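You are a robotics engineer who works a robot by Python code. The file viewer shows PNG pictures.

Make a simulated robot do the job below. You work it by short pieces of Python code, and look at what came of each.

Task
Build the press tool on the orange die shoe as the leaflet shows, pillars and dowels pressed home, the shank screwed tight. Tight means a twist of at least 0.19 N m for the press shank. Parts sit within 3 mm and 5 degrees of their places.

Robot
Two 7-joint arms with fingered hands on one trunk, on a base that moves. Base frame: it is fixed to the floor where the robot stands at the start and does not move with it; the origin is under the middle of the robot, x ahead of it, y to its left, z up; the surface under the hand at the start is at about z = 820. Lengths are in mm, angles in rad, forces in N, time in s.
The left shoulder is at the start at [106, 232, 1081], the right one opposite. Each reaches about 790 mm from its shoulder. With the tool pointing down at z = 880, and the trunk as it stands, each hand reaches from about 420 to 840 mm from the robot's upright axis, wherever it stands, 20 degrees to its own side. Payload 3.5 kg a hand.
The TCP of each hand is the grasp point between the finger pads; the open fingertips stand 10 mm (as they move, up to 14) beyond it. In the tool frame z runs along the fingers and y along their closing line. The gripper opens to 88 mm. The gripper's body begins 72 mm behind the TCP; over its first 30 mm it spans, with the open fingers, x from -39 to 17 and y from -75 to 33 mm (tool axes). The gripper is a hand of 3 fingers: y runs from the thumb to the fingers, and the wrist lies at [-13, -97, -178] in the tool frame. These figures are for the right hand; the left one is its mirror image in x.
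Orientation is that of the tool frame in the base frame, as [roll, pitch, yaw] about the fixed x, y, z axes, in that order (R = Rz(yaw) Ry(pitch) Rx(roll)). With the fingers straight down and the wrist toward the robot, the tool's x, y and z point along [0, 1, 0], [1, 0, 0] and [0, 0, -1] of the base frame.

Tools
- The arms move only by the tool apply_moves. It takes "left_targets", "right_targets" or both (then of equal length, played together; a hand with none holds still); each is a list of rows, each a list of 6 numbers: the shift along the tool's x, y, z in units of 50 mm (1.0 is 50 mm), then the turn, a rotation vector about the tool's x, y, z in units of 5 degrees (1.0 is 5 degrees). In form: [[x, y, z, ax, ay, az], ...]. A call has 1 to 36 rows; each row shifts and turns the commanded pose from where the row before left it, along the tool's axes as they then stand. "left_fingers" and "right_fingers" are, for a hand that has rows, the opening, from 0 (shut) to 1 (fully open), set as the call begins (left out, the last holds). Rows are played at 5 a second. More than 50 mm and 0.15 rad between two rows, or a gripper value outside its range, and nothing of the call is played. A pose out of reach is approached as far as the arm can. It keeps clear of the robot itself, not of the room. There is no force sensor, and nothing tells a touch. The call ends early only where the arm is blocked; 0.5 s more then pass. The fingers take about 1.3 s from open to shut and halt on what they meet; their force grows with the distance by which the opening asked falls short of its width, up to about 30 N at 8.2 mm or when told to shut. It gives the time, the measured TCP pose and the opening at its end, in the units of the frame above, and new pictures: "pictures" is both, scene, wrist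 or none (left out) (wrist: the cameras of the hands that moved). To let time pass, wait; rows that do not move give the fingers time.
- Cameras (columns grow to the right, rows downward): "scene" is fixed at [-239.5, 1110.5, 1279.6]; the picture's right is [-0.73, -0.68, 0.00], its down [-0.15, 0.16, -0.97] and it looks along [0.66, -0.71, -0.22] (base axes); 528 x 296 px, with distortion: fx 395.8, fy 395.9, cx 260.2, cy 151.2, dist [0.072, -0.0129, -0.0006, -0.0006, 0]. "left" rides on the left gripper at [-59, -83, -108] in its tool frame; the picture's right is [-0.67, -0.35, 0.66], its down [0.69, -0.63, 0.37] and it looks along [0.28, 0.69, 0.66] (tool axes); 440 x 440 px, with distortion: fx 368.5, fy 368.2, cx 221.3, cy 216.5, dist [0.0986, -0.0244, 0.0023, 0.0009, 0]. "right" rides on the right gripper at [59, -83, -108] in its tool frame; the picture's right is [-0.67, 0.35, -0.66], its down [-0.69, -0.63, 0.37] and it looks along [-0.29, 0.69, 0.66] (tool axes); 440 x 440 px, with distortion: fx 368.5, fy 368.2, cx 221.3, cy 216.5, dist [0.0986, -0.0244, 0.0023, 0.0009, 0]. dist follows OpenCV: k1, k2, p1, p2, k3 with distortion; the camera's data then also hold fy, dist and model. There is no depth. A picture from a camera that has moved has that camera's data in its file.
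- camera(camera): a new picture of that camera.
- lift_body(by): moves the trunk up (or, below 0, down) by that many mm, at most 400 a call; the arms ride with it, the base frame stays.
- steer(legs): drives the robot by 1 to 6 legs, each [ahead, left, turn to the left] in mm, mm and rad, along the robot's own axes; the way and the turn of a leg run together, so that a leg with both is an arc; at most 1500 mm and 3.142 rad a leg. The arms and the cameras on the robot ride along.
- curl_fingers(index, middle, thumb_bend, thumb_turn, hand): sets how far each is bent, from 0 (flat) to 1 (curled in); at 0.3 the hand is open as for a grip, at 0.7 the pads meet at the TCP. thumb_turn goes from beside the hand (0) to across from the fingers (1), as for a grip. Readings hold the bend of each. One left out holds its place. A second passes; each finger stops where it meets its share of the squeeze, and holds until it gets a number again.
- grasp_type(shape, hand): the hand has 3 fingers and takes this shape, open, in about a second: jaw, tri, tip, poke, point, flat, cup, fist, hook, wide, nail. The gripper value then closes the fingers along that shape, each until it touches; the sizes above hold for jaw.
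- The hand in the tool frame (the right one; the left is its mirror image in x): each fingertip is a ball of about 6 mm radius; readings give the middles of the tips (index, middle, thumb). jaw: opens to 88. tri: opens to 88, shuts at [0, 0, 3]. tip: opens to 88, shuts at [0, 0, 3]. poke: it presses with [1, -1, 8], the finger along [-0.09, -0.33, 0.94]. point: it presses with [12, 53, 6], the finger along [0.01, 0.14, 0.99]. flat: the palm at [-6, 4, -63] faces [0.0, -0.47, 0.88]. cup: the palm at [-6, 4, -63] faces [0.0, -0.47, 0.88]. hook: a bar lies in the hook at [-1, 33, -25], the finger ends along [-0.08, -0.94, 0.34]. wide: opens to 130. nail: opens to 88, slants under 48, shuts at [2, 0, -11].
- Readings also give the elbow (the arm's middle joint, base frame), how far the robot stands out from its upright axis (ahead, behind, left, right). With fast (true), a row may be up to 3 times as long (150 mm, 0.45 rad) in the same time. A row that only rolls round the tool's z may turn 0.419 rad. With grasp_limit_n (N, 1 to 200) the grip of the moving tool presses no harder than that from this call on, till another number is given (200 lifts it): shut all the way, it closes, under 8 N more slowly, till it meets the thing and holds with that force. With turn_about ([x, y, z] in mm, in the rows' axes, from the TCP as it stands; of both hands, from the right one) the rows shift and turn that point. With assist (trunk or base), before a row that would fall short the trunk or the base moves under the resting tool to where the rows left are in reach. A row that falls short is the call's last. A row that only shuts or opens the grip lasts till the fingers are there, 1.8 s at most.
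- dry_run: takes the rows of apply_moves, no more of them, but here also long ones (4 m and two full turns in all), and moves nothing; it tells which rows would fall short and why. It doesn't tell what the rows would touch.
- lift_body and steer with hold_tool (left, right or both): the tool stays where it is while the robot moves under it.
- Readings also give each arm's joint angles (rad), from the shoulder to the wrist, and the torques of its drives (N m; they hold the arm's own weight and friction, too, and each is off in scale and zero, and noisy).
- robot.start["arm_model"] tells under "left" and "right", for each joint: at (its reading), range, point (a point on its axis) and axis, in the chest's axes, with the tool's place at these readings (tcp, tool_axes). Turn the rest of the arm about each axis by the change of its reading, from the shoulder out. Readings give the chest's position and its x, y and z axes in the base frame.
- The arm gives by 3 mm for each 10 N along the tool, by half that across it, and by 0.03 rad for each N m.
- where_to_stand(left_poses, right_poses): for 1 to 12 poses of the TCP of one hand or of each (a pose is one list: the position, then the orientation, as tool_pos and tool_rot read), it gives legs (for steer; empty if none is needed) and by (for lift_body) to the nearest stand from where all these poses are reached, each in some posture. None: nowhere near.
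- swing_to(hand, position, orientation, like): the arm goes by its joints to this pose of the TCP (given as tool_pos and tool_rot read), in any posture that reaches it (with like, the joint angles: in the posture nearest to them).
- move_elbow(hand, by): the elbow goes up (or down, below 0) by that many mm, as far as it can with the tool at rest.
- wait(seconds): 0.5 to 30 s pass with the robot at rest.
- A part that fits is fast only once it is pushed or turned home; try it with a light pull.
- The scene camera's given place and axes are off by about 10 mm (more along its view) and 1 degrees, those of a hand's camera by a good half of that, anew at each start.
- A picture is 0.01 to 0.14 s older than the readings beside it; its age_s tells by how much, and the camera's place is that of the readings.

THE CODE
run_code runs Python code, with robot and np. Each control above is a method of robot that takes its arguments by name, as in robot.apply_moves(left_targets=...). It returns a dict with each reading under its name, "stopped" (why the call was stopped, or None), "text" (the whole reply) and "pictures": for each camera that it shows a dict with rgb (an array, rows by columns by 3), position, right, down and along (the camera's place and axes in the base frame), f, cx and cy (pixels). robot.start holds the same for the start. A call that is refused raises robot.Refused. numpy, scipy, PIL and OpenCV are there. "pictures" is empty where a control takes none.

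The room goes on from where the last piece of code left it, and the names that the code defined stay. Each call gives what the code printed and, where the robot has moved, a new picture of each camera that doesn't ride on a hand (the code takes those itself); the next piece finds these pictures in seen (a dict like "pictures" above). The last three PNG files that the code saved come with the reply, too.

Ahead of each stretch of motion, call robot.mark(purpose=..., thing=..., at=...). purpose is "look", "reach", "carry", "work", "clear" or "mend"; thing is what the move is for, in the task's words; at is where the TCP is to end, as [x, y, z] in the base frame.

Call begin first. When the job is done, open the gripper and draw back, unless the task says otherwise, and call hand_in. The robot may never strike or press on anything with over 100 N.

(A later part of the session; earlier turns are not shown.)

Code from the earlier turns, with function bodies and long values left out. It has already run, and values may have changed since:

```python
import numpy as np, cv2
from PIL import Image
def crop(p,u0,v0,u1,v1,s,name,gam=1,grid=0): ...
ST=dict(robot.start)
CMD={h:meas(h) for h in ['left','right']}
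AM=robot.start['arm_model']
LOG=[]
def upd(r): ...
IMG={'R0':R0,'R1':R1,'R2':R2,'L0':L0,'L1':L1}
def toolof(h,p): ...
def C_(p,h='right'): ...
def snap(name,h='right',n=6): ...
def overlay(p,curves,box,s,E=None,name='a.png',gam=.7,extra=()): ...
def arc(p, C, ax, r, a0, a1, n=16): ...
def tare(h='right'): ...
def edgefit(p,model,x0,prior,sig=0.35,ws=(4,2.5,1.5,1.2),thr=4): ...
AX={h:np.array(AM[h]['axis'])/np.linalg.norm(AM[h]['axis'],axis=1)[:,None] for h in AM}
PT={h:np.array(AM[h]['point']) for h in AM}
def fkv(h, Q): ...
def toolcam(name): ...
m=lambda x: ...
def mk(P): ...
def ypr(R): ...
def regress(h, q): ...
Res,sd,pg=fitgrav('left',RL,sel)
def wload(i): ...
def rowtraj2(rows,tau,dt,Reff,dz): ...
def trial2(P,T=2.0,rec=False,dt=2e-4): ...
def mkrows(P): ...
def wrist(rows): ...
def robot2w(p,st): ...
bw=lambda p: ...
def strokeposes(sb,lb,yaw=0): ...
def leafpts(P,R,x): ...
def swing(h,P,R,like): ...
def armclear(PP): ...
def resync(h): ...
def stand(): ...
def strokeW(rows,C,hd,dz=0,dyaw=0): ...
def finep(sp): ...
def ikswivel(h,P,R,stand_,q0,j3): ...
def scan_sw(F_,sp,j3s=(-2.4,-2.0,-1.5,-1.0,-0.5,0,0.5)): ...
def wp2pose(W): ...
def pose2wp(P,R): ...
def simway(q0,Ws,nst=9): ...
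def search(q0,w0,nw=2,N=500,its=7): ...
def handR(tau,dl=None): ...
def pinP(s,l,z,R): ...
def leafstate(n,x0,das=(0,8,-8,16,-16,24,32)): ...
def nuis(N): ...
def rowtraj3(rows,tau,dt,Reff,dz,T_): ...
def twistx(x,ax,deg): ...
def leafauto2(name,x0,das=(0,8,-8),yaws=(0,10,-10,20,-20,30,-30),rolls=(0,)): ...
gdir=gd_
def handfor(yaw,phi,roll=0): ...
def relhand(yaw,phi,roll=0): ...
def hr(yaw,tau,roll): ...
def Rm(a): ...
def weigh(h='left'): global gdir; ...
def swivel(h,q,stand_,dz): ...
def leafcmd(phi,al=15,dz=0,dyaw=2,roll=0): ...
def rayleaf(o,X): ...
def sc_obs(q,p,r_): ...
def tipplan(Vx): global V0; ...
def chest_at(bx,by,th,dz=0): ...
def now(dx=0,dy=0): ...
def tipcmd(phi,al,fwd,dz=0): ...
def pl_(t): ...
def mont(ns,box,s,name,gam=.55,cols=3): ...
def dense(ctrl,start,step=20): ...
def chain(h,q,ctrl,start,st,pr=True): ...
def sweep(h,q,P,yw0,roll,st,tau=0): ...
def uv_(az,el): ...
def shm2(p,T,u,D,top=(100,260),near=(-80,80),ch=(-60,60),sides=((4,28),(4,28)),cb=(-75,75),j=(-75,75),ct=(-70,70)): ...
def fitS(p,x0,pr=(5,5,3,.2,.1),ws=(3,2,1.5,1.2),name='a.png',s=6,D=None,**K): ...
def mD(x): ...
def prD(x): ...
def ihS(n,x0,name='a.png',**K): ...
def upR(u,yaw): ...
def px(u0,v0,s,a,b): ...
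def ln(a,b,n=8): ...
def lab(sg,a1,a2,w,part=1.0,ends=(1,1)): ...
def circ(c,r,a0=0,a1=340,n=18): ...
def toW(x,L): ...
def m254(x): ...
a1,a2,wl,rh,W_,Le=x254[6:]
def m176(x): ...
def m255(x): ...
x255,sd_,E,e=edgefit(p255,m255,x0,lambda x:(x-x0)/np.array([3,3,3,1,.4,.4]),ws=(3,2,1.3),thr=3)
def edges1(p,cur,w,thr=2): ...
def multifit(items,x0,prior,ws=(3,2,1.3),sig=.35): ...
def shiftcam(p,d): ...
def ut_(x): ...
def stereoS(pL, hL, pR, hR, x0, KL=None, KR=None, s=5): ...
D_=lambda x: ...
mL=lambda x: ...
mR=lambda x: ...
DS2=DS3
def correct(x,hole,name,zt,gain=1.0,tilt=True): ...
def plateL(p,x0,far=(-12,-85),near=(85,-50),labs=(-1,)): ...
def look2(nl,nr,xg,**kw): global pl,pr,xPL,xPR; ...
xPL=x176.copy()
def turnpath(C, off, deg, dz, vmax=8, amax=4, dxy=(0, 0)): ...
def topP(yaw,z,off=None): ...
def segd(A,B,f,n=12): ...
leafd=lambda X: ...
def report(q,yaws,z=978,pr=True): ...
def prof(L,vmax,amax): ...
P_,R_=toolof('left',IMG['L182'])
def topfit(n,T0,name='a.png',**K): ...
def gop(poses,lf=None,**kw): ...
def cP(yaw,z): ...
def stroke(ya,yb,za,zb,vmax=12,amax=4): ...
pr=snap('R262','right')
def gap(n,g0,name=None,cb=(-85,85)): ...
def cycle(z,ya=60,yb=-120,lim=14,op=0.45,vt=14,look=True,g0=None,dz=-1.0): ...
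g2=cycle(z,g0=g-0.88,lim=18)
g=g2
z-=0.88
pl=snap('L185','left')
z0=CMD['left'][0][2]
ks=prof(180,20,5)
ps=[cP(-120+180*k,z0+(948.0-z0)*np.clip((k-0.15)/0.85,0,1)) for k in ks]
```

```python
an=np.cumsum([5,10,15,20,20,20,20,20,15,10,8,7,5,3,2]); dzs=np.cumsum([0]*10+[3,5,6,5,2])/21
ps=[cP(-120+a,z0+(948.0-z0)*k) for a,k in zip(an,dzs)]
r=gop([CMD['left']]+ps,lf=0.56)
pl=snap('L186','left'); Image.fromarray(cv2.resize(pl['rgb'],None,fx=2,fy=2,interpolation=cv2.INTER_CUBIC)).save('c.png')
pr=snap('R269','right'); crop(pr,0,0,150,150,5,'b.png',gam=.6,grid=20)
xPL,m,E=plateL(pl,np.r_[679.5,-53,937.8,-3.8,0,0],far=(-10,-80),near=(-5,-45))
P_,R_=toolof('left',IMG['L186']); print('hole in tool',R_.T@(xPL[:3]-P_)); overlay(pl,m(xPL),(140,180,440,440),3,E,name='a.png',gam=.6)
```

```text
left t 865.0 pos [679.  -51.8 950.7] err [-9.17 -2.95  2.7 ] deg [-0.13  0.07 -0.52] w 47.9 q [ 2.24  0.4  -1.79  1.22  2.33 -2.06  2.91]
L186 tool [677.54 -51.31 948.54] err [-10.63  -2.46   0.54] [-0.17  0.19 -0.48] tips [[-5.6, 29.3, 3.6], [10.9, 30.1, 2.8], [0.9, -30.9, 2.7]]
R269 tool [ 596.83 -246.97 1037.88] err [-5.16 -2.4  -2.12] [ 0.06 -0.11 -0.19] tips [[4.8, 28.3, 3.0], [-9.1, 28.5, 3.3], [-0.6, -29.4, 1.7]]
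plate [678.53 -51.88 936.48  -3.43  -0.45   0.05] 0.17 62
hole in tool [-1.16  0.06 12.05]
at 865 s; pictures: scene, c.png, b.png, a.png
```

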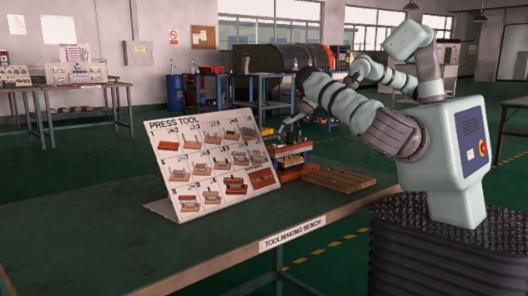

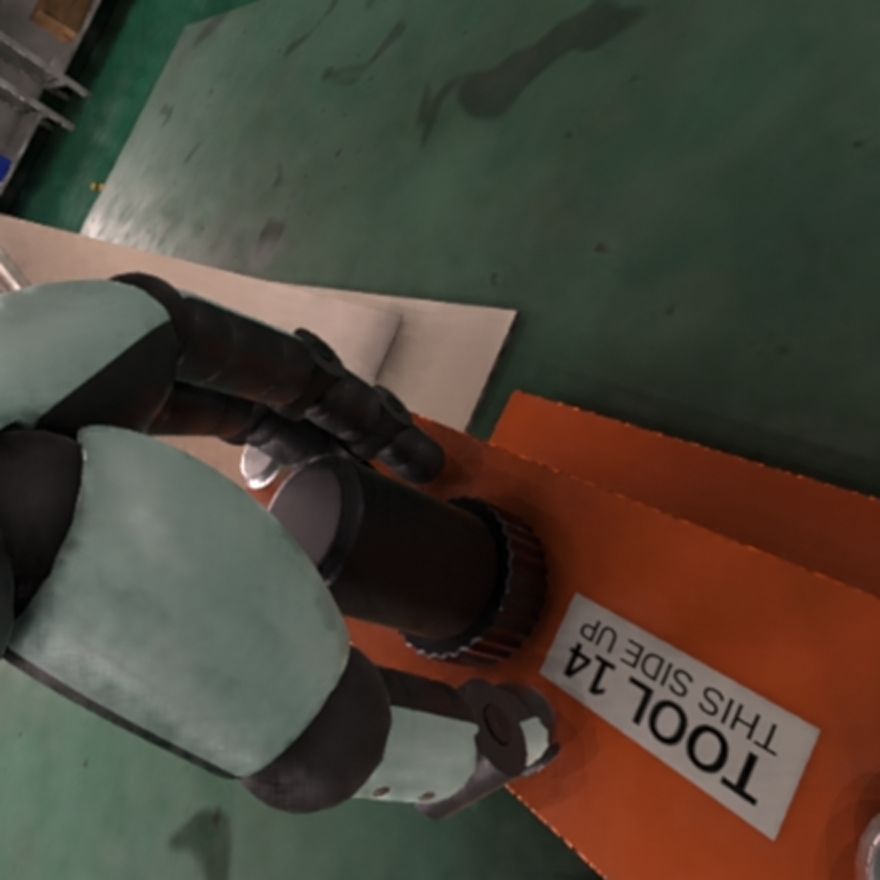

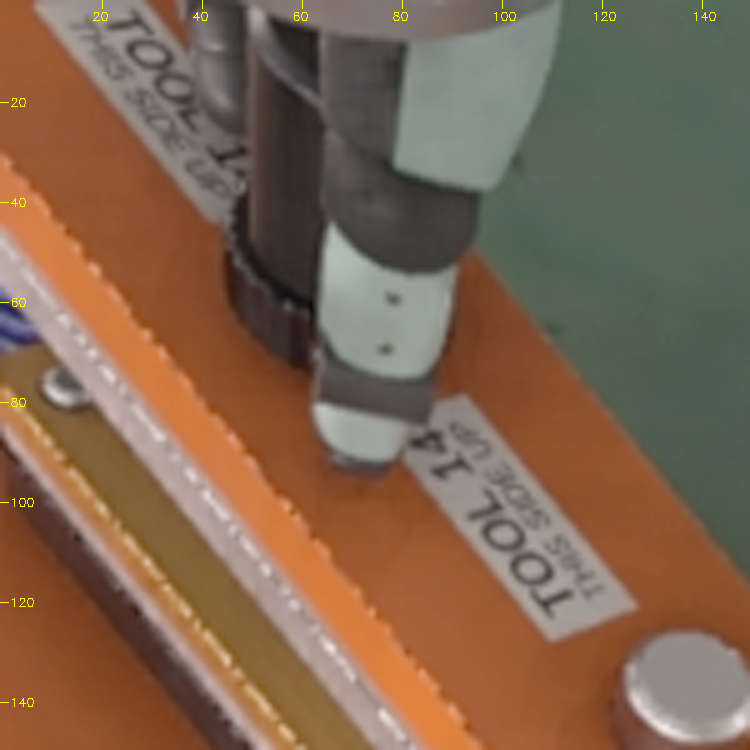

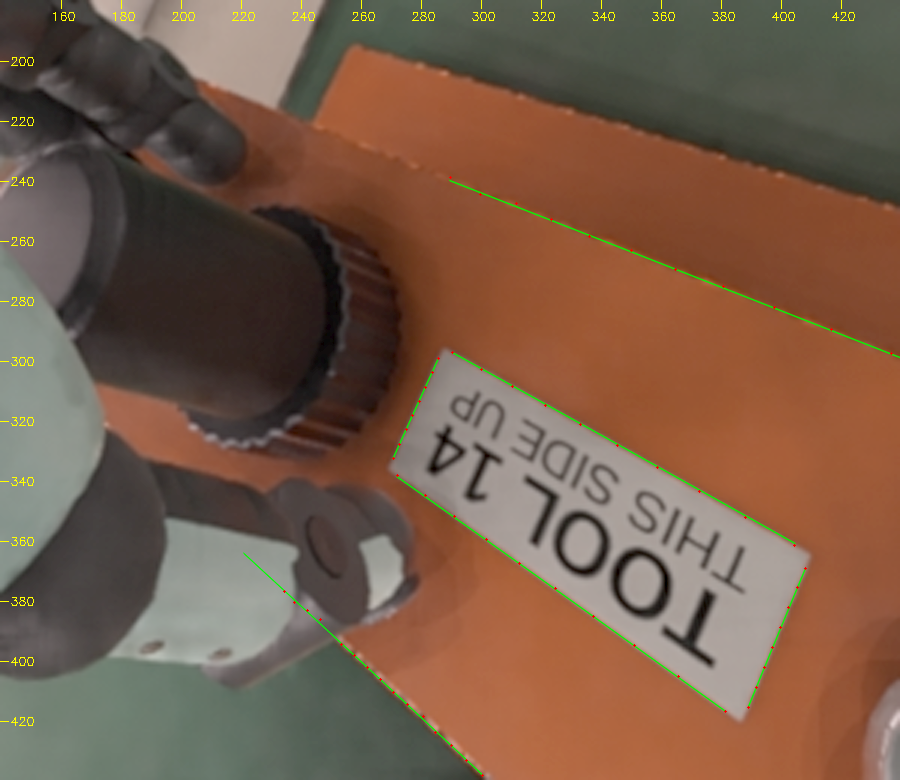

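```python
def topfit2(n,T0,name='a.png',**K):
    p=toolcam(n); KK=dict(top=None,near=(-40,70),ch=(-50,70),cb=(-60,70),ct=None,j=(-50,70),sides=((4,30),(14,30))); KK.update(K)
    m=lambda x: shm2(p,x[:3],-ut_(x),DS2,**KK); x0=np.r_[T0,0,0]
    x,sd_,E,e=edgefit(p,m,x0,lambda x:(x-x0)/np.array([3,3,1.0,.008,.008]),ws=(5,3,2,1.3),thr=2)
    print('top in tool',x[:3].round(2),'tilt',np.degrees(x[3:]).round(1),'foot',(x[:3]+ut_(x)*DS2[4]).round(2),round(e,2))
    if name: overlay(p,m(x),(125,215,295,345),5,E,name=name,gam=.5)
    return x
xt=topfit2('L186',[-1.2,0,11.6-47.6])
```

```text
top in tool [ -0.76   0.08 -36.72] tilt [-1.  -0.3] foot [-1.58 -0.15 10.9 ] 0.24
at 865 s; pictures: a.png
```

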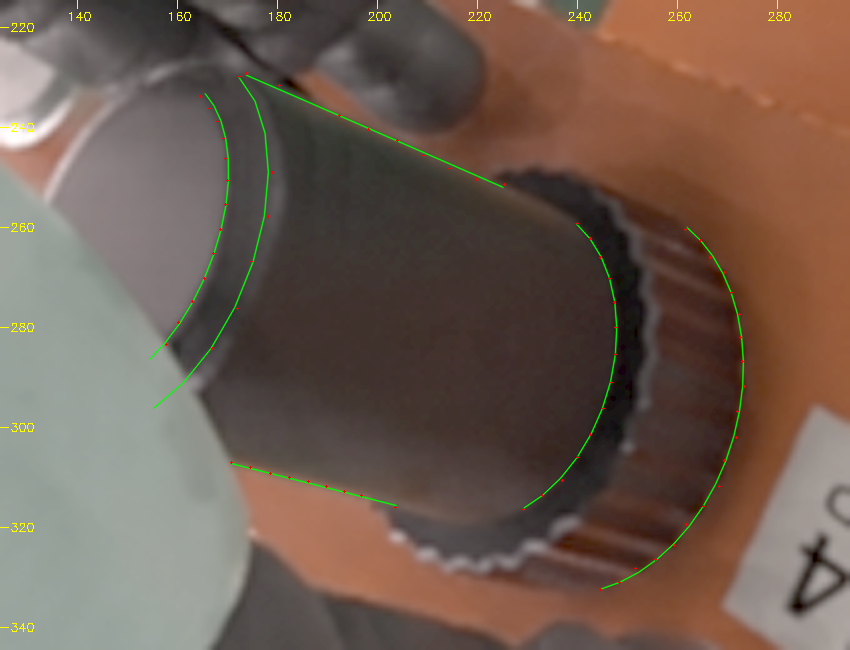

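```python
CX=np.array([[686.2,-49.8],[687.8,-50.3],[689.0,-49.4]])
robot.mark(purpose='work',thing='press shank',at=[680,-53,949])
z=947.6
r=gop([cP(60,z)]); r=gop([cP(60,z)],lf=0,grasp_limit_n=24); print(ST['left_fingertips'],ST['left_joint torques']); tare('left')
pl=snap('L187','left'); xt=topfit2('L187',[1.2,0,-36.7],name=None,cb=(-10,70),j=(0,70),sides=((4,30),None))
r=gop(stroke(60,-30,z,z-0.4,vmax=10,amax=4)); print(ST['left_fingertips'],ST['left_joint torques'],weigh())
pl=snap('L188','left'); pr=snap('R270','right'); gap('R270',0.1,'b.png')
mont(['L187','L188'],(150,215,300,365),5,'a.png',gam=.5,cols=2)
```

```text
left t 865.8 pos [680.  -52.9 949.2] err [-10.47  -2.65   1.6 ] deg [-0.13  0.07 -0.52] w 47.9 q [ 2.23  0.39 -1.79  1.21  2.32 -2.06  2.9 ]
left t 867.5 pos [680.1 -53.1 948.8] err [-10.37  -2.85   1.2 ] deg [-0.13  0.07 -0.52] w 21.2 q [ 2.23  0.39 -1.79  1.21  2.32 -2.06  2.9 ]
[[-5.7, 16.6, 3.4], [10.8, 16.6, 2.2], [-0.2, -19.2, 2.0]] [13.4, 5.05, 4.26, -3.15, -0.45, -0.28, -0.04]
L187 tool [679.33 -54.33 947.2 ] err [-11.14  -4.08  -0.4 ] [-0.07  0.15 -0.49] tips [[-5.7, 16.6, 3.4], [10.8, 16.6, 2.2], [-0.2, -19.2, 2.0]]
top in tool [  3.19   4.18 -31.9 ] tilt [0.9 0.7] foot [ 3.97  4.77 15.71] 0.33
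left t 870.1 pos [678.7 -55.1 947.9] err [-8.25 -3.33  0.7 ] deg [-0.06 -0.33 -0.3 ] w 21.2 q [ 1.8   0.82 -1.25  1.69  1.61 -1.34  1.2 ]
[[-5.7, 16.6, 3.4], [10.8, 16.6, 2.2], [-0.2, -19.2, 2.0]] [13.03, 2.69, 6.49, 0.08, 0.1, 0.25, -0.02] (0.4, 0.3)
L188 tool [677.71 -54.29 947.2 ] err [-9.24 -2.52 -0.  ] [ 0.03 -0.22 -0.45] tips [[-5.7, 16.6, 3.4], [10.8, 16.6, 2.2], [-0.2, -19.2, 2.0]]
R270 tool [ 597.17 -246.6  1037.86] err [-4.81 -2.03 -2.14] [ 0.05 -0.09 -0.2 ] tips [[4.8, 28.3, 3.0], [-9.1, 28.5, 3.3], [-0.6, -29.4, 1.7]]
R270 gap -0.81 res 0.57 plate [680.26 -50.24 937.74  -3.93]
at 870 s; pictures: scene, b.png, a.png
```

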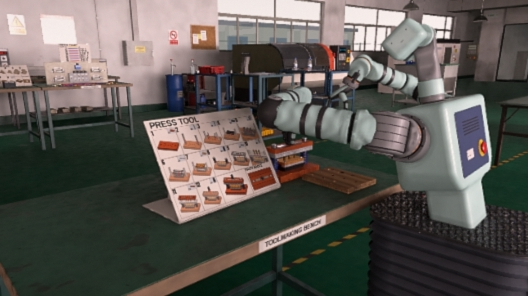

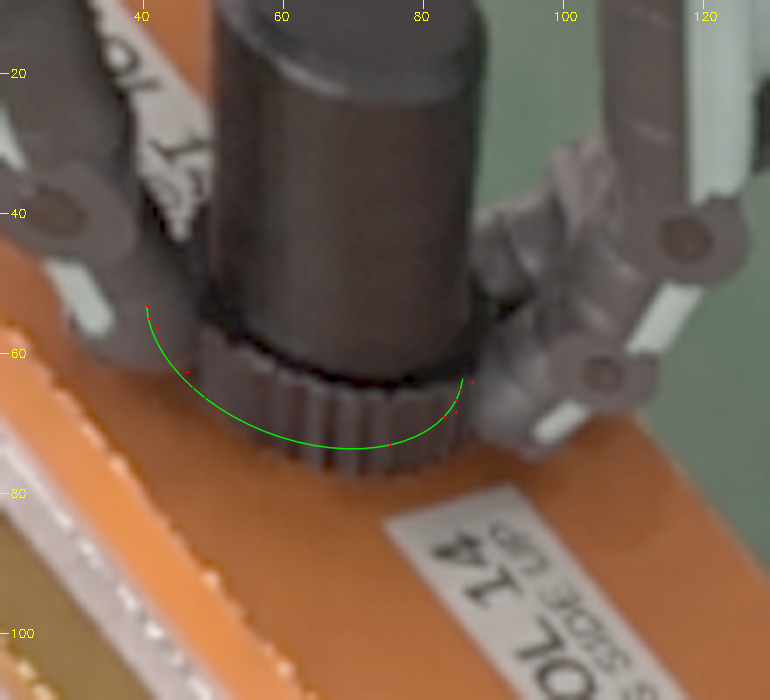

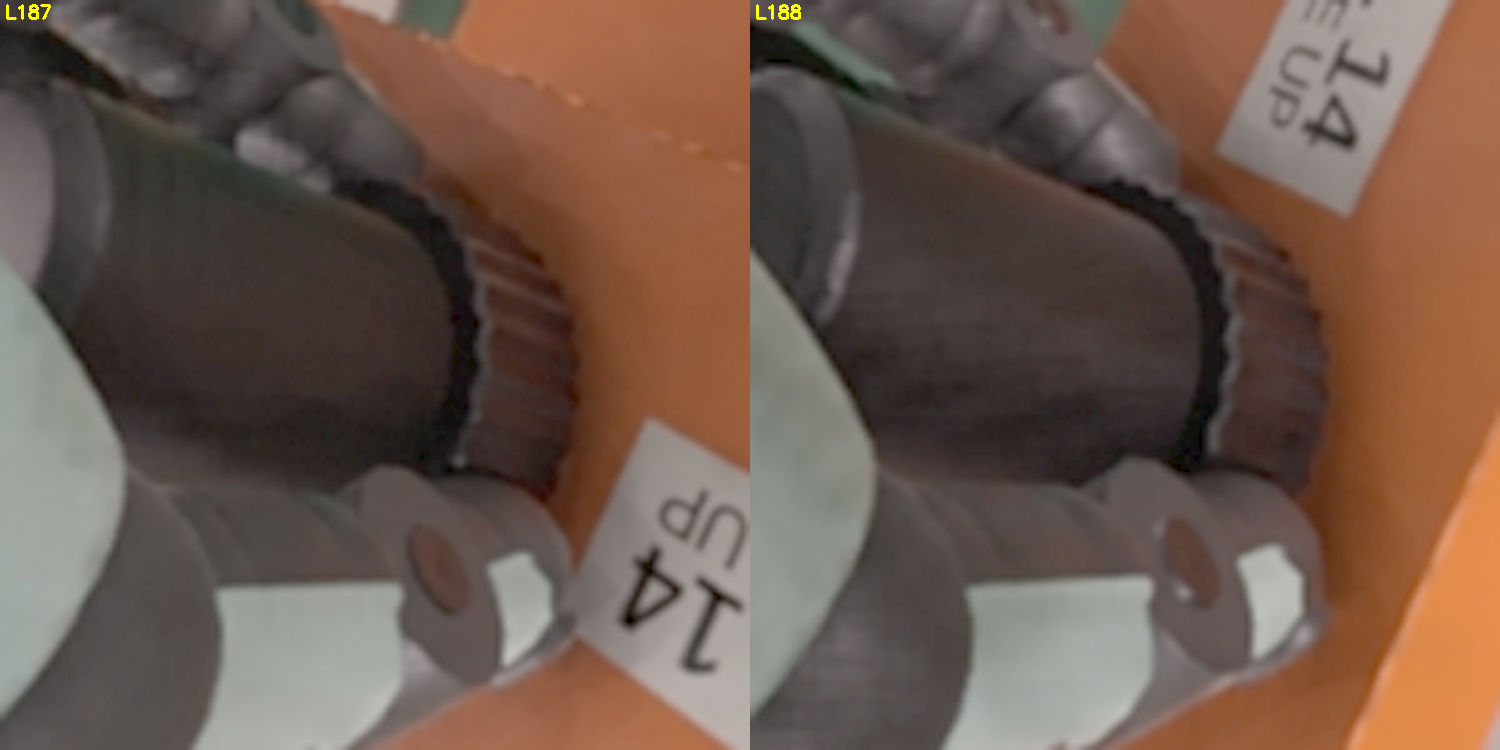

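```python
print(CMD['left'][0],ypr(CMD['left'][1]),ST['t'])
robot.mark(purpose='work',thing='press shank',at=[680,-53,948])
z=CMD['left'][0][2]
r=gop(stroke(-30,-75,z,z-0.1,vmax=9,amax=4)); print(ST['left_fingertips'],ST['left_joint torques'],weigh())
pl=snap('L189','left'); pr=snap('R271','right'); crop(pr,20,10,130,110,7,'b.png',gam=.5,grid=20)
mont(['L188','L189'],(150,215,300,365),5,'a.png',gam=.5,cols=2)
```

```text
[686.95 -51.77 947.2 ] [-30.   0.   0.] 870.1
left t 871.8 pos [676.1 -53.6 948.5] err [-9.26 -3.11  1.4 ] deg [-0.37 -0.1  -0.33] w 21.2 q [ 1.65  0.76 -1.02  1.42  2.1  -1.37  0.05]
[[-5.7, 16.6, 3.4], [11.6, 17.4, 2.9], [-0.2, -19.2, 2.0]] [13.43, 2.59, 6.16, 1.48, 0.55, 0.44, -0.03] (0.8, 0.3)
L189 tool [676.9  -53.32 947.42] err [-8.46 -2.83  0.32] [-0.28 -0.08 -0.37] tips [[-5.7, 16.6, 3.4], [11.6, 17.4, 2.9], [-0.2, -19.2, 2.0]]
R271 tool [ 597.28 -246.62 1037.76] err [-4.7  -2.04 -2.24] [ 0.04 -0.09 -0.19] tips [[4.8, 28.3, 3.0], [-9.1, 28.5, 3.3], [-0.6, -29.4, 1.7]]
at 872 s; pictures: scene, b.png, a.png
```

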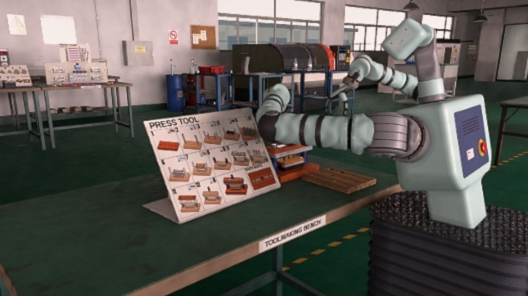

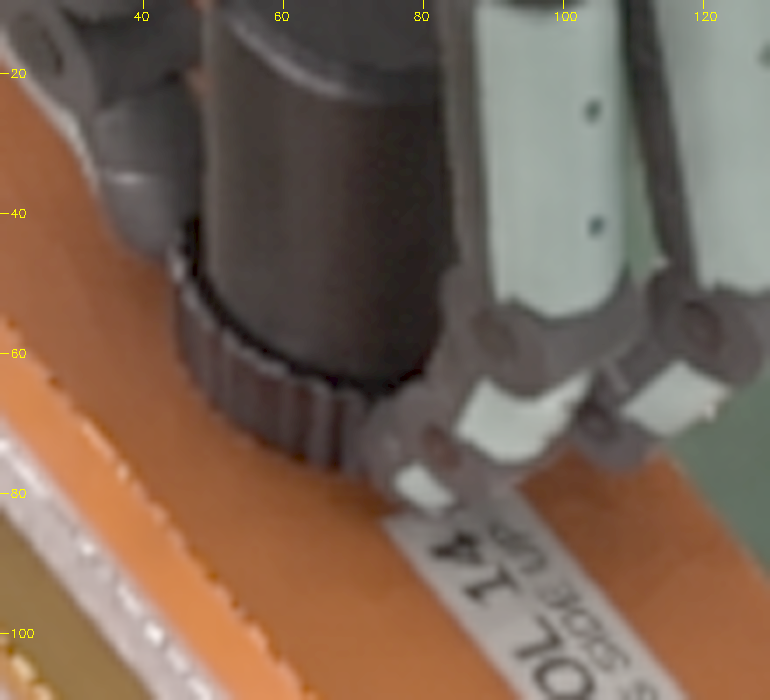

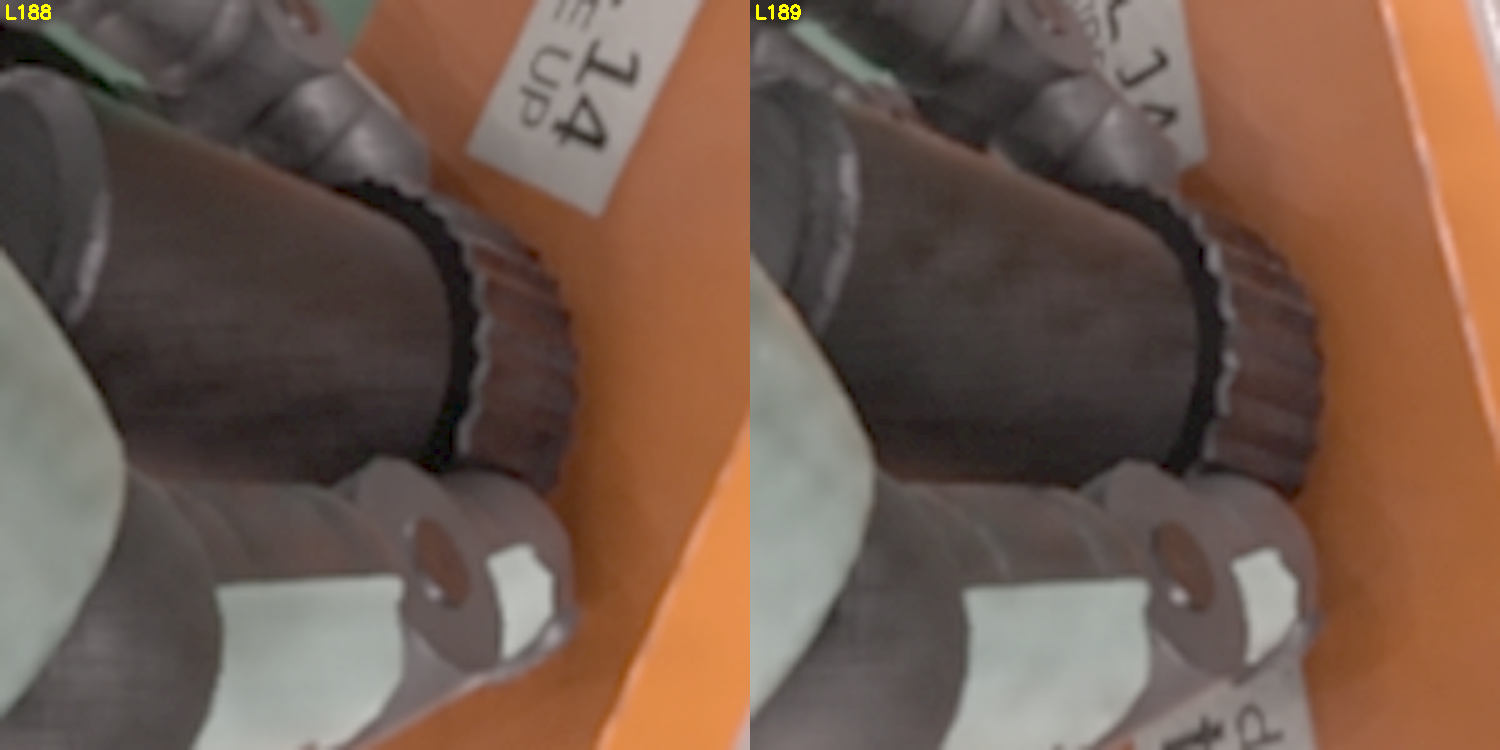

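```python
z=CMD['left'][0][2]
r=gop(stroke(-75,-120,z,z+0.2,vmax=9,amax=4)); print(ST['left_fingertips'],ST['left_joint torques'],weigh())
pl=snap('L190','left'); pr=snap('R272','right'); crop(pr,20,10,130,110,7,'b.png',gam=.5,grid=20)
mont(['L189','L190'],(150,215,300,365),5,'a.png',gam=.5,cols=2)
```

```text
left t 873.6 pos [674.6 -52.  947.9] err [-10.13  -3.05   0.6 ] deg [-0.49 -0.31 -0.2 ] w 19.8 q [ 1.71  0.5  -0.92  0.91  2.62 -2.01 -0.63]
[[-6.8, 13.1, 1.4], [10.2, 17.1, 4.1], [-5.4, -18.2, 1.4]] [16.65, 4.7, 5.02, 1.09, 0.04, 0.47, -0.23] (1.8, 0.3)
L190 tool [671.68 -51.12 947.79] err [-13.05  -2.17   0.49] [-0.29 -0.46 -0.3 ] tips [[-6.8, 13.1, 1.4], [10.2, 17.1, 4.1], [-5.4, -18.2, 1.4]]
R272 tool [ 595.16 -245.3  1039.46] err [-6.82 -0.73 -0.54] [ 0.03 -0.18 -0.23] tips [[4.8, 28.3, 3.0], [-9.1, 28.5, 3.3], [-0.6, -29.4, 1.7]]
at 874 s; pictures: scene, b.png, a.png
```

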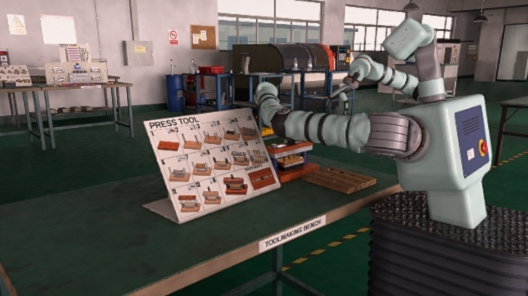

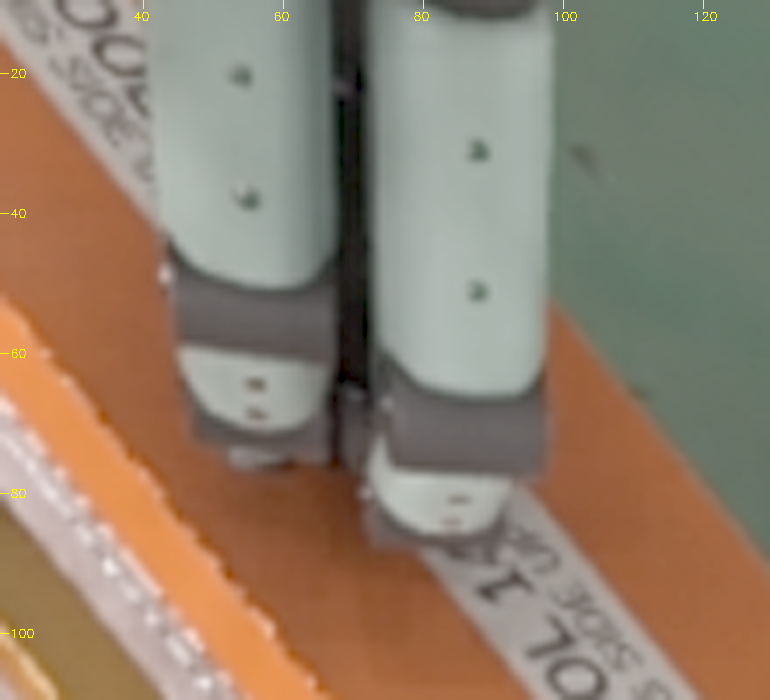

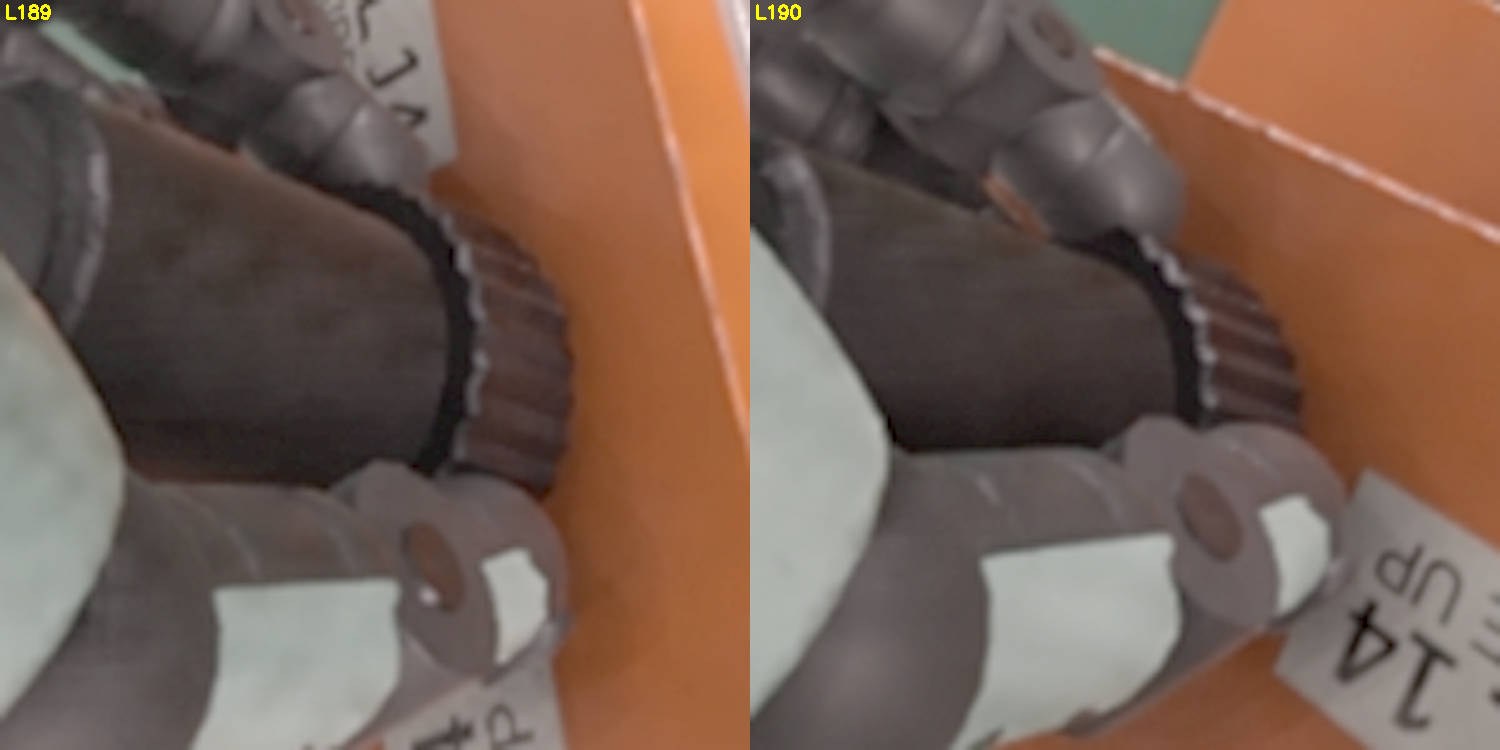

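```python
AMl=AM['left']; TA=np.array(AMl['tool_axes']); tcp=np.array(AMl['tcp'])
for i in (4,5,6): print(i+1,'axis in tool',(TA@np.array(AX['left'][i])).round(3),'point',(TA@(np.array(PT['left'][i])-tcp)).round(1))
def resid(d):
    q=np.array(d['left_joint angles']); global gdir; gdir=np.array(d['chest axes'])@np.array([0,0,-1.])
    return np.array(d['left_joint torques'])-((regress('left',q)@pg[:21])*(1+pg[21:28])+pg[28:35])
for t in LOG[-24:]:
    d=pl_(t); print(d['t'],np.round(ypr(Rm(d['left_tool_rot']))[0]),d['left_gripper_width'],resid(d).round(2),d['left_fingertips'][2])
print('scale',pg[21:28].round(2))
xt=topfit2('L189',[1.5,0,-36.7],name='b.png',near=(-30,70),cb=(-10,70),j=(0,70),sides=((4,30),None))
xt=topfit2('L190',[6,-1,-36.7],name='a.png',near=(0,70),ch=(0,70),cb=(10,70),j=(10,70),sides=((4,30),None))
```

```text
5 axis in tool [ 0.86 -0.28  0.42] point [ 180.  -152.1  -95.8]
6 axis in tool [ 0.21 -0.97  0.11] point [  12.7  -96.8 -177.8]
7 axis in tool [-0.  -0.6 -0.8] point [  12.7  -63.8 -133.9]
794.9 -34.0 18.2 [-2.47 -0.08 -1.83 -0.25 -0.32 -0.74 -0.12] [-0.1, -16.5, 2.5]
795.9 -34.0 33.6 [ 0.02 -0.19 -0.23 -0.05  0.03 -0.03  0.04] [0.0, -24.9, 1.9]
801.3 59.0 42.7 [ 0.27  0.37 -0.3   0.45 -0.11  0.11  0.01] [0.6, -28.4, 1.3]
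801.7 59.0 42.7 [ 0.47  0.36  0.14  0.32 -0.04  0.02 -0.08] [0.6, -28.4, 1.3]
803.6 59.0 19.1 [-0.08  1.1   0.06 -0.04 -0.16 -0.22  0.02] [0.4, -17.1, 1.5]
807.8 -121.0 17.9 [ 0.29 -0.7   0.39  0.1  -0.26  0.6  -0.18] [0.3, -16.1, 1.5]
811.9 60.0 38.9 [ 0.18 -0.05  0.25  0.33 -0.04  0.01 -0.03] [0.0, -26.7, 2.8]
816.8 -121.0 15.4 [ 0.45  0.18 -0.41 -0.32 -0.39  0.04 -0.04] [-1.7, -16.8, 1.4]
820.8 60.0 39.1 [ 0.53  0.26 -0.11  0.06 -0.13 -0.05 -0.  ] [-1.1, -26.8, 3.5]
825.6 -121.0 18.7 [ 0.32 -1.4   0.05  0.55  0.31  0.27 -0.  ] [0.6, -17.1, 2.5]
829.6 60.0 39.7 [ 0.78 -0.22 -0.27 -0.07 -0.02 -0.03  0.06] [0.8, -27.0, 2.1]
834.2 -121.0 19.0 [ 0.76 -0.95  0.16  0.81  0.4   0.21  0.05] [0.0, -16.2, 2.1]
838.3 60.0 39.7 [ 0.17 -0.95 -0.05 -0.31  0.06 -0.01 -0.04] [0.0, -27.0, 2.8]
842.9 -121.0 15.6 [ 0.32  0.18 -0.43  0.36  0.14 -0.2   0.07] [-0.1, -16.9, 3.2]
847.0 59.0 37.6 [ 0.35 -0.27  0.03  0.27 -0.05  0.09 -0.03] [0.5, -25.5, 3.3]
851.5 -120.0 17.9 [-1.42 -2.59 -0.37  0.81  0.6  -0.18  0.05] [-1.2, -17.3, 2.4]
855.7 60.0 38.3 [-0.3  -0.73 -0.21 -0.18  0.03  0.02 -0.03] [-0.3, -27.6, 2.7]
860.2 -121.0 16.0 [-0.88 -0.67 -0.95  1.05  0.4  -0.7   0.25] [0.4, -16.0, 2.0]
865.0 59.0 47.9 [ 0.48 -0.57 -0.27  0.05 -0.01  0.09  0.06] [0.9, -30.9, 2.7]
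865.8 59.0 47.9 [ 0.5   0.01  0.05  0.13 -0.04  0.04 -0.06] [0.9, -30.9, 2.7]
867.5 59.0 21.2 [ 0.68 -0.26  0.5  -0.57 -0.13 -0.08  0.02] [-0.2, -19.2, 2.0]
870.1 -30.0 21.2 [ 0.6  -0.76  0.45  0.32  0.34  0.02  0.04] [-0.2, -19.2, 2.0]
871.8 -75.0 21.2 [ 0.1  -1.23  0.38  0.62  0.44  0.03  0.03] [-0.2, -19.2, 2.0]
873.6 -120.0 19.8 [ 1.99  0.67  0.86 -0.72 -0.27  0.13 -0.17] [-5.4, -18.2, 1.4]
scale [-0.07  0.02 -0.01  0.02 -0.   -0.   -0.  ]
top in tool [  2.89   3.24 -33.89] tilt [1.  0.2] foot [ 3.73  3.39 13.72] 0.29
top in tool [  5.66  -1.3  -37.38] tilt [-0.1  0.9] foot [ 5.6  -0.57 10.23] 0.26
at 874 s; pictures: b.png, a.png
```

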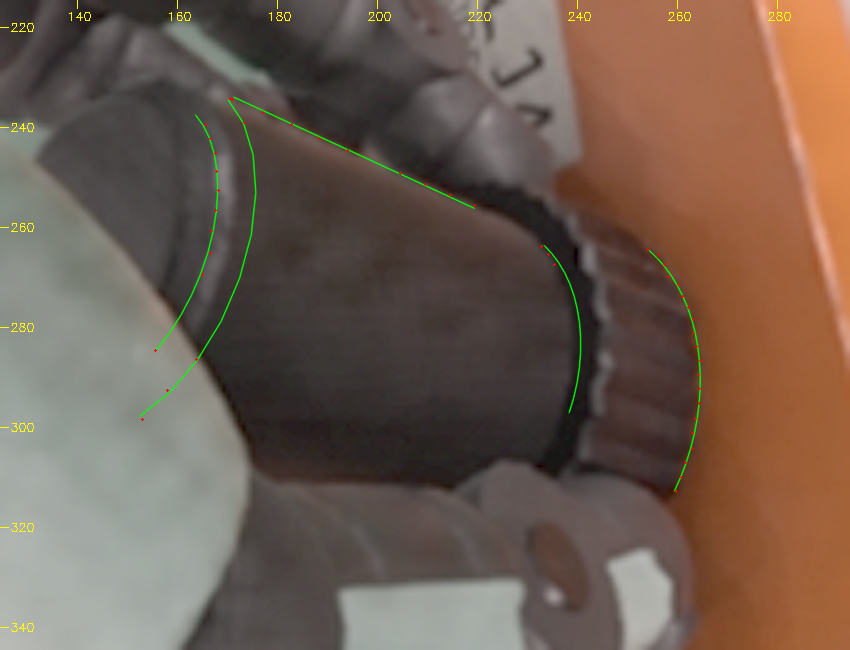

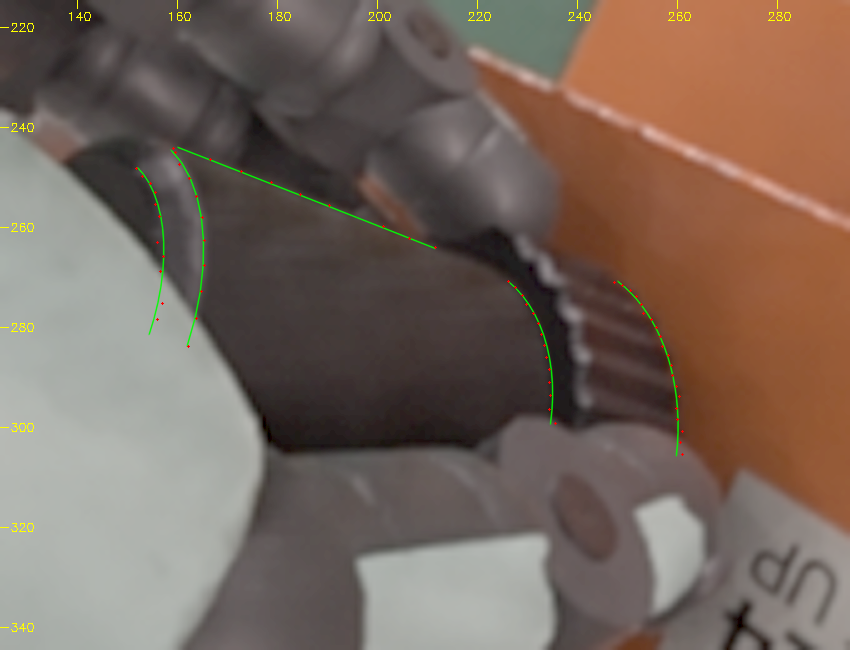

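```python
SG=np.array([.35,.45,.22,.25,.06,.06,.045]); MU=np.array([.3,-.1,-.07,.1,-.04,.03,0])
def wrench(d,c=(2,0,3),res=None,sg=SG,pm=0.12):
    q=np.array(d['left_joint angles']); P,R_,PP,A=fkv('left',q[None]); P,R_,PP,A=P[0],R_[0],PP[0],A[0]; C=P+R_@np.array(c)
    J=np.c_[np.cross(A,(C-PP)/1000)@R_,A@R_]   # wrench that the hand puts on the thing, tool axes
    res=(resid(d) if res is None else res)-MU
    M=np.vstack([J/sg[:,None],np.diag([1/30,1/30,1/30,1/pm,1/pm,1/3.])]); b=np.r_[res/sg,np.zeros(6)]
    x=np.linalg.lstsq(M,b,rcond=None)[0]; return x,np.sqrt(np.diag(np.linalg.inv(M.T@M)))
for t in LOG[-22:]:
    d=pl_(t); x,s_=wrench(d,c=(5.6,0,4) if t is LOG[-1] else (2,0,3)); print(d['t'],np.round(ypr(Rm(d['left_tool_rot']))[0]),d['left_gripper_width'],'F',x[:3].round(1),'M',x[3:].round(2),'sdMz',s_[5].round(3))
```

```text
801.3 59.0 42.7 F [-0.3  0.3  0.7] M [ 0.01 -0.06  0.05] sdMz 0.084
801.7 59.0 42.7 F [ 0.3 -0.1 -0.4] M [ 0.04 -0.03  0.11] sdMz 0.084
803.6 59.0 19.1 F [ 0.8  1.1 -0.8] M [ 0.04 -0.01 -0.02] sdMz 0.084
807.8 -121.0 17.9 F [5.9 1.  0.9] M [-0.01  0.03 -0.02] sdMz 0.078
811.9 60.0 38.9 F [ 0.2 -0.3 -0.2] M [-0.02 -0.02  0.06] sdMz 0.084
816.8 -121.0 15.4 F [ 2.2 -0.8  0.6] M [ 0.05 -0.02 -0.03] sdMz 0.078
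820.8 60.0 39.1 F [ 0.1  0.3 -0.5] M [ 0.   -0.01  0.02] sdMz 0.084
825.6 -121.0 18.7 F [-0.1  2.1  0.4] M [-0.01 -0.    0.03] sdMz 0.078
829.6 60.0 39.7 F [ 0.4  0.  -0.6] M [-0.02  0.01 -0.1 ] sdMz 0.083
834.2 -121.0 19.0 F [-1.4  2.  -0.7] M [0.03 0.01 0.02] sdMz 0.078
838.3 60.0 39.7 F [ 0.1 -0.2 -0.1] M [-0.01  0.09 -0.03] sdMz 0.083
842.9 -121.0 15.6 F [-2.9  0.  -0.2] M [ 0.01 -0.    0.03] sdMz 0.078
847.0 59.0 37.6 F [-0.3 -0.3  0.2] M [-0.01 -0.02  0.06] sdMz 0.083
851.5 -120.0 17.9 F [-4.6  2.9  2.4] M [-0.08 -0.02  0.16] sdMz 0.078
855.7 60.0 38.3 F [-0.2  0.2  0.8] M [-0.    0.07 -0.01] sdMz 0.083
860.2 -121.0 16.0 F [-8.6  1.   1. ] M [ 0.08 -0.    0.04] sdMz 0.078
865.0 59.0 47.9 F [-0.2 -0.2  0.2] M [-0.03  0.01 -0.08] sdMz 0.082
865.8 59.0 47.9 F [-0.  -0.1 -0.3] M [0.03 0.   0.07] sdMz 0.082
867.5 59.0 21.2 F [-0.5 -0.3 -1.6] M [ 0.    0.07 -0.05] sdMz 0.082
870.1 -30.0 21.2 F [-0.6 -2.5 -1.6] M [ 0.08 -0.01 -0.04] sdMz 0.081
871.8 -75.0 21.2 F [-2.1 -0.5 -0.7] M [-0.01 -0.05  0.09] sdMz 0.082
873.6 -120.0 19.8 F [ 3.4 -2.1 -2.7] M [-0.01 -0.04  0.12] sdMz 0.078
at 874 s; pictures: none, as the robot has not moved
```

```python
rr=robot.dry_run(left_targets=[[0,0,0,0,0,0]]); print(list(rr.keys()))
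def avg(n=4):
    rs=[]
    for i in range(n):
        r=upd(robot.wait(seconds=0.5)); rs.append(resid(r))
    rs=np.array(rs); print('t',ST['t'],'mean',rs.mean(0).round(2),'sd',rs.std(0,ddof=1).round(3),ST['left_fingertips']); return rs
rs=avg(4); print(rs.round(2))
x,s_=wrench(ST,c=(5.6,0,4),res=np.vstack([rs,resid(pl_(LOG[-1]))]).mean(0)); print(x.round(2))
```

```text
['stopped', 'text', 'every row is in reach', 'left fingertips at the last pose, as now bent (base frame)', 'pictures']
t 875.7 mean [ 1.81  1.04  1.04 -0.45 -0.49  0.55 -0.27] sd [0.27 0.12 0.18 0.18 0.06 0.07 0.04] [[-5.9, 12.7, 1.7], [9.3, 18.0, 3.7], [-2.4, -18.5, 1.7]]
[[ 2.06  0.88  0.99 -0.44 -0.52  0.47 -0.28]
 [ 1.7   1.18  1.32 -0.71 -0.5   0.51 -0.28]
 [ 1.48  1.08  0.94 -0.35 -0.51  0.63 -0.21]
 [ 2.01  1.02  0.94 -0.3  -0.4   0.6  -0.3 ]]
[ 6.2  -1.65 -2.05 -0.01  0.02  0.05]
at 876 s; pictures: scene
```

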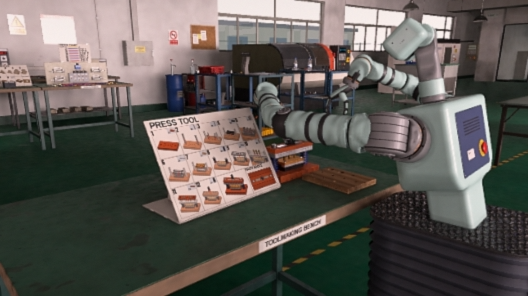

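```python
CX=np.array([[688.2,-51.0],[688.5,-50.4],[689.0,-49.4]]); AXT=np.array([1.2,0,0])
robot.mark(purpose='reach',thing='press shank',at=[680,-53,949])
z0=CMD['left'][0][2]
an=np.cumsum([4,8,15,20,20,20,20,20,20,15,10,5,3]); zz=z0+np.array([1,2,2.3,2.3,2.3,2.3,2.3,2.3,2.3,2,1.5,1,0.5])
ps=[cP(-120+a,k) for a,k in zip(an,zz)]
r=gop([CMD['left']]+ps,lf=0.56)
pl=snap('L191','left'); pr=snap('R273','right')
xt=topfit2('L191',[1.2,0,-36.7])
def gap2(n,g0,name=None,cb=(-85,85),parts=(1,3,5,6),farr=(-45,-100),nearr=(20,-100)):
    p=C_(IMG[n],'right'); x0=np.r_[680.3,-52.6,937.8,-4,0,0]
    def mp(x): return toW(x,[ln((wl,-40,0),(wl,-62.5,0),8),ln((-wl,-40,0),(-wl,-62.5,0),8),ln((wl-1.5,-a2,0),(-wl+1.5,-a2,0),8),ln((W_,farr[0],0),(W_,farr[1],0),12),ln((-W_,nearr[0],0),(-W_,nearr[1],0),20),ln((24,-Le,0),(-24,-Le,0),8)])
    xp,sd_,E,e=edgefit(p,mp,x0,lambda x:(x-x0)/np.array([2,2,.3,1,.05,.05]),ws=(5,3,2,1.3),thr=3)
    m=lambda x:[arc(p,xp[:3]+[0.2+x[1],x[2],x[0]+0.4],np.array([0,0,1.]),DS2[3]-0.2,*cb,24)]
    x,sd_,E2,e2=edgefit(p,m,np.array([g0,0,0.]),lambda x:np.r_[(x[0]-g0)/3,x[1:]/0.02],ws=(2.5,1.8,1.3),thr=2)
    print(n,'gap',x[0].round(2),'res',round(e2,2),'plate',xp[:4].round(2),round(e,2))
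    if name: overlay(p,m(x)+mp(xp),(10,20,180,190),5,np.vstack([E,E2]),name=name,gam=.5)
    return x[0]
gap2('R268',0.4); gap2('R270',0,cb=(-45,45)); gap2('R271',0,cb=(-5,80)); gap2('R269',0.4,cb=(25,85)); gap2('R273',-0.3,'b.png',cb=(25,85))
```

```text
left t 880.0 pos [679.7 -53.4 949.3] err [-10.34  -3.4    1.5 ] deg [ 0.01 -0.4  -0.29] w 48.8 q [ 2.25  0.39 -1.81  1.22  2.33 -2.04  2.9 ]
L191 tool [680.03 -52.78 949.3 ] err [-10.    -2.78   1.5 ] [-0.14 -0.35 -0.4 ] tips [[-4.5, 30.4, 3.1], [9.1, 30.9, 2.9], [0.2, -30.9, 1.9]]
R273 tool [ 596.28 -246.08 1039.31] err [-5.7  -1.51 -0.69] [ 0.05 -0.14 -0.17] tips [[4.8, 28.3, 3.0], [-9.1, 28.5, 3.3], [-0.6, -29.4, 1.7]]
top in tool [  0.3    0.3  -36.87] tilt [-0.2 -0.6] foot [ 0.13 -0.24 10.75] 0.32
R268 gap 0.37 res 0.12 plate [679.69 -52.53 937.86  -3.94] 0.09
R270 gap -0.31 res 0.12 plate [680.05 -54.84 937.74  -4.06] 0.09
R271 gap -0.41 res 0.45 plate [680.09 -54.56 937.54  -3.97] 0.11
R269 gap 1.26 res 0.54 plate [679.96 -54.72 937.63  -3.97] 0.14
R273 gap -1.96 res 0.54 plate [680.66 -53.35 937.91  -3.87] 0.1
at 880 s; pictures: scene, a.png, b.png
```

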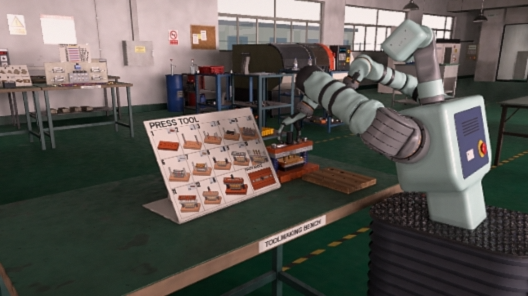

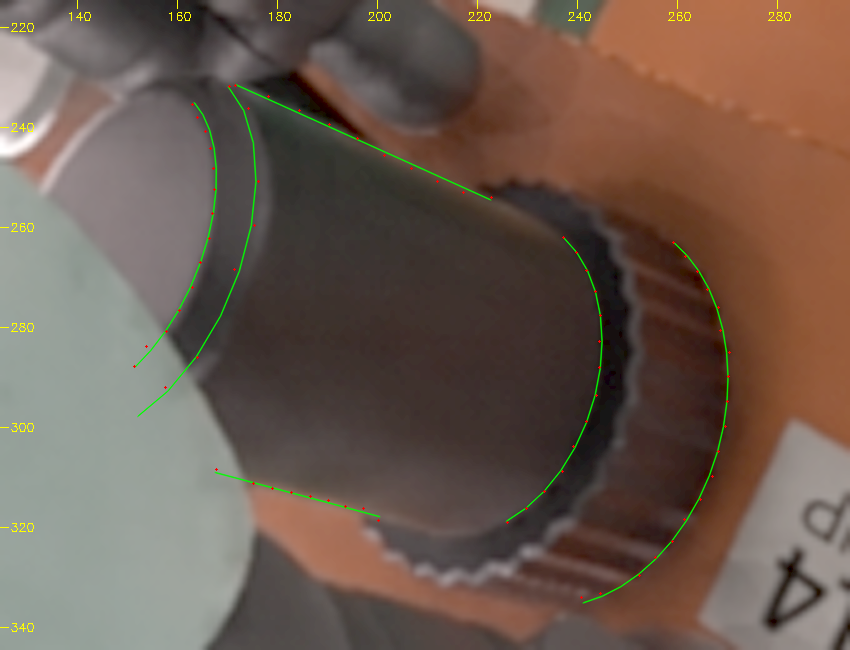

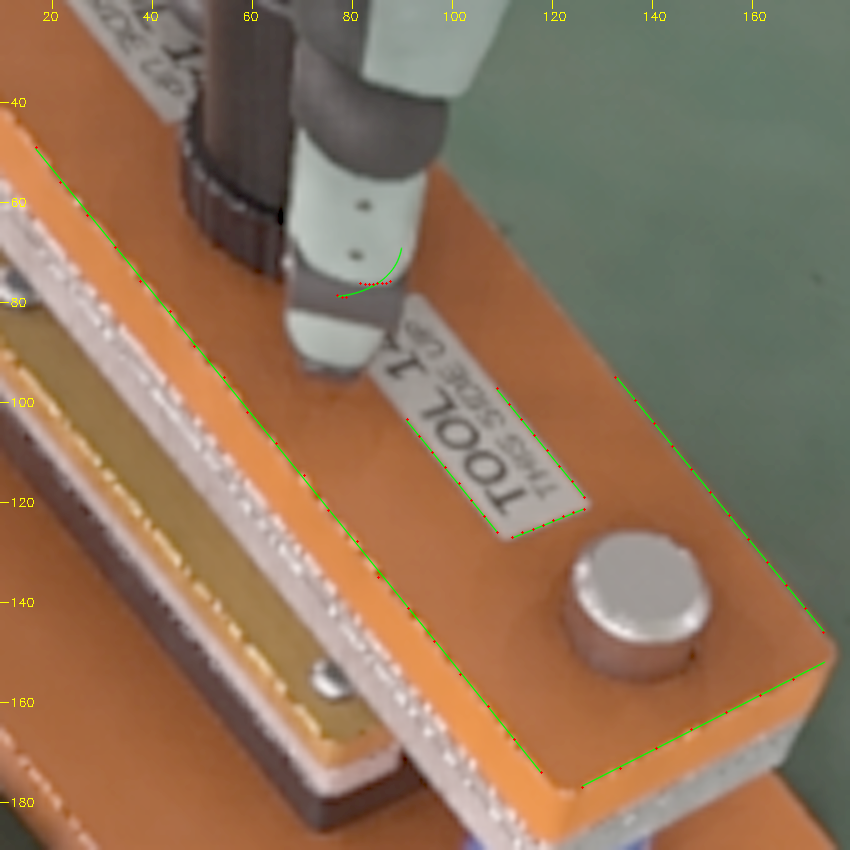

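```python
for n,g0,cb in [('R267',1.3,(-80,-20)),('R268',0.4,(-80,-20)),('R269',0.4,(-80,-25)),('R270',0,(-45,-5)),('R271',-0.2,(-80,-20)),('R273',-0.4,(-80,-20))]: gap2(n,g0,'b.png',cb=cb)
def gapL(n,T0):
    p=C_(IMG[n],'left'); xp,m,E=plateL(p,np.r_[679.5,-53,937.5,-3.8,0,0],far=(-10,-80),near=(-5,-45))
    mm=lambda x: shm2(p,xp[:3]+[x[0],x[1],x[2]+DS2[4]],np.array([0,0,1.]),DS2,top=None,near=None,ch=None,cb=(-60,70),ct=None,j=(-50,70),sides=((4,30),(14,30)))
    x,sd_,E,e=edgefit(p,mm,np.array([0.2,0,0.]),lambda x:(x-[0.2,0,0])/np.array([.05,.05,3]),ws=(4,2.5,1.5),thr=2); print(n,'gap',x.round(2),round(e,2))
gapL('L186',0); gapL('L191',0)
```

```text
R267 gap 1.58 res 0.16 plate [679.55 -52.35 937.89  -3.9 ] 0.1
R268 gap 0.57 res 0.14 plate [679.69 -52.53 937.86  -3.94] 0.09
R269 gap 0.48 res 0.16 plate [679.96 -54.72 937.63  -3.97] 0.14
R270 gap -0.34 res 0.15 plate [680.05 -54.84 937.74  -4.06] 0.09
R271 gap -0.23 res 0.17 plate [680.09 -54.56 937.54  -3.97] 0.11
R273 gap 0.01 res 0.13 plate [680.66 -53.35 937.91  -3.87] 0.1
plate [678.53 -51.88 936.48  -3.43  -0.45   0.05] 0.17 62
L186 gap [ 0.11 -0.02  0.98] 0.23
plate [679.65 -52.41 937.94  -3.62  -0.42   0.16] 0.16 58
L191 gap [ 0.18 -0.01  0.19] 0.3
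at 880 s; pictures: b.png
```

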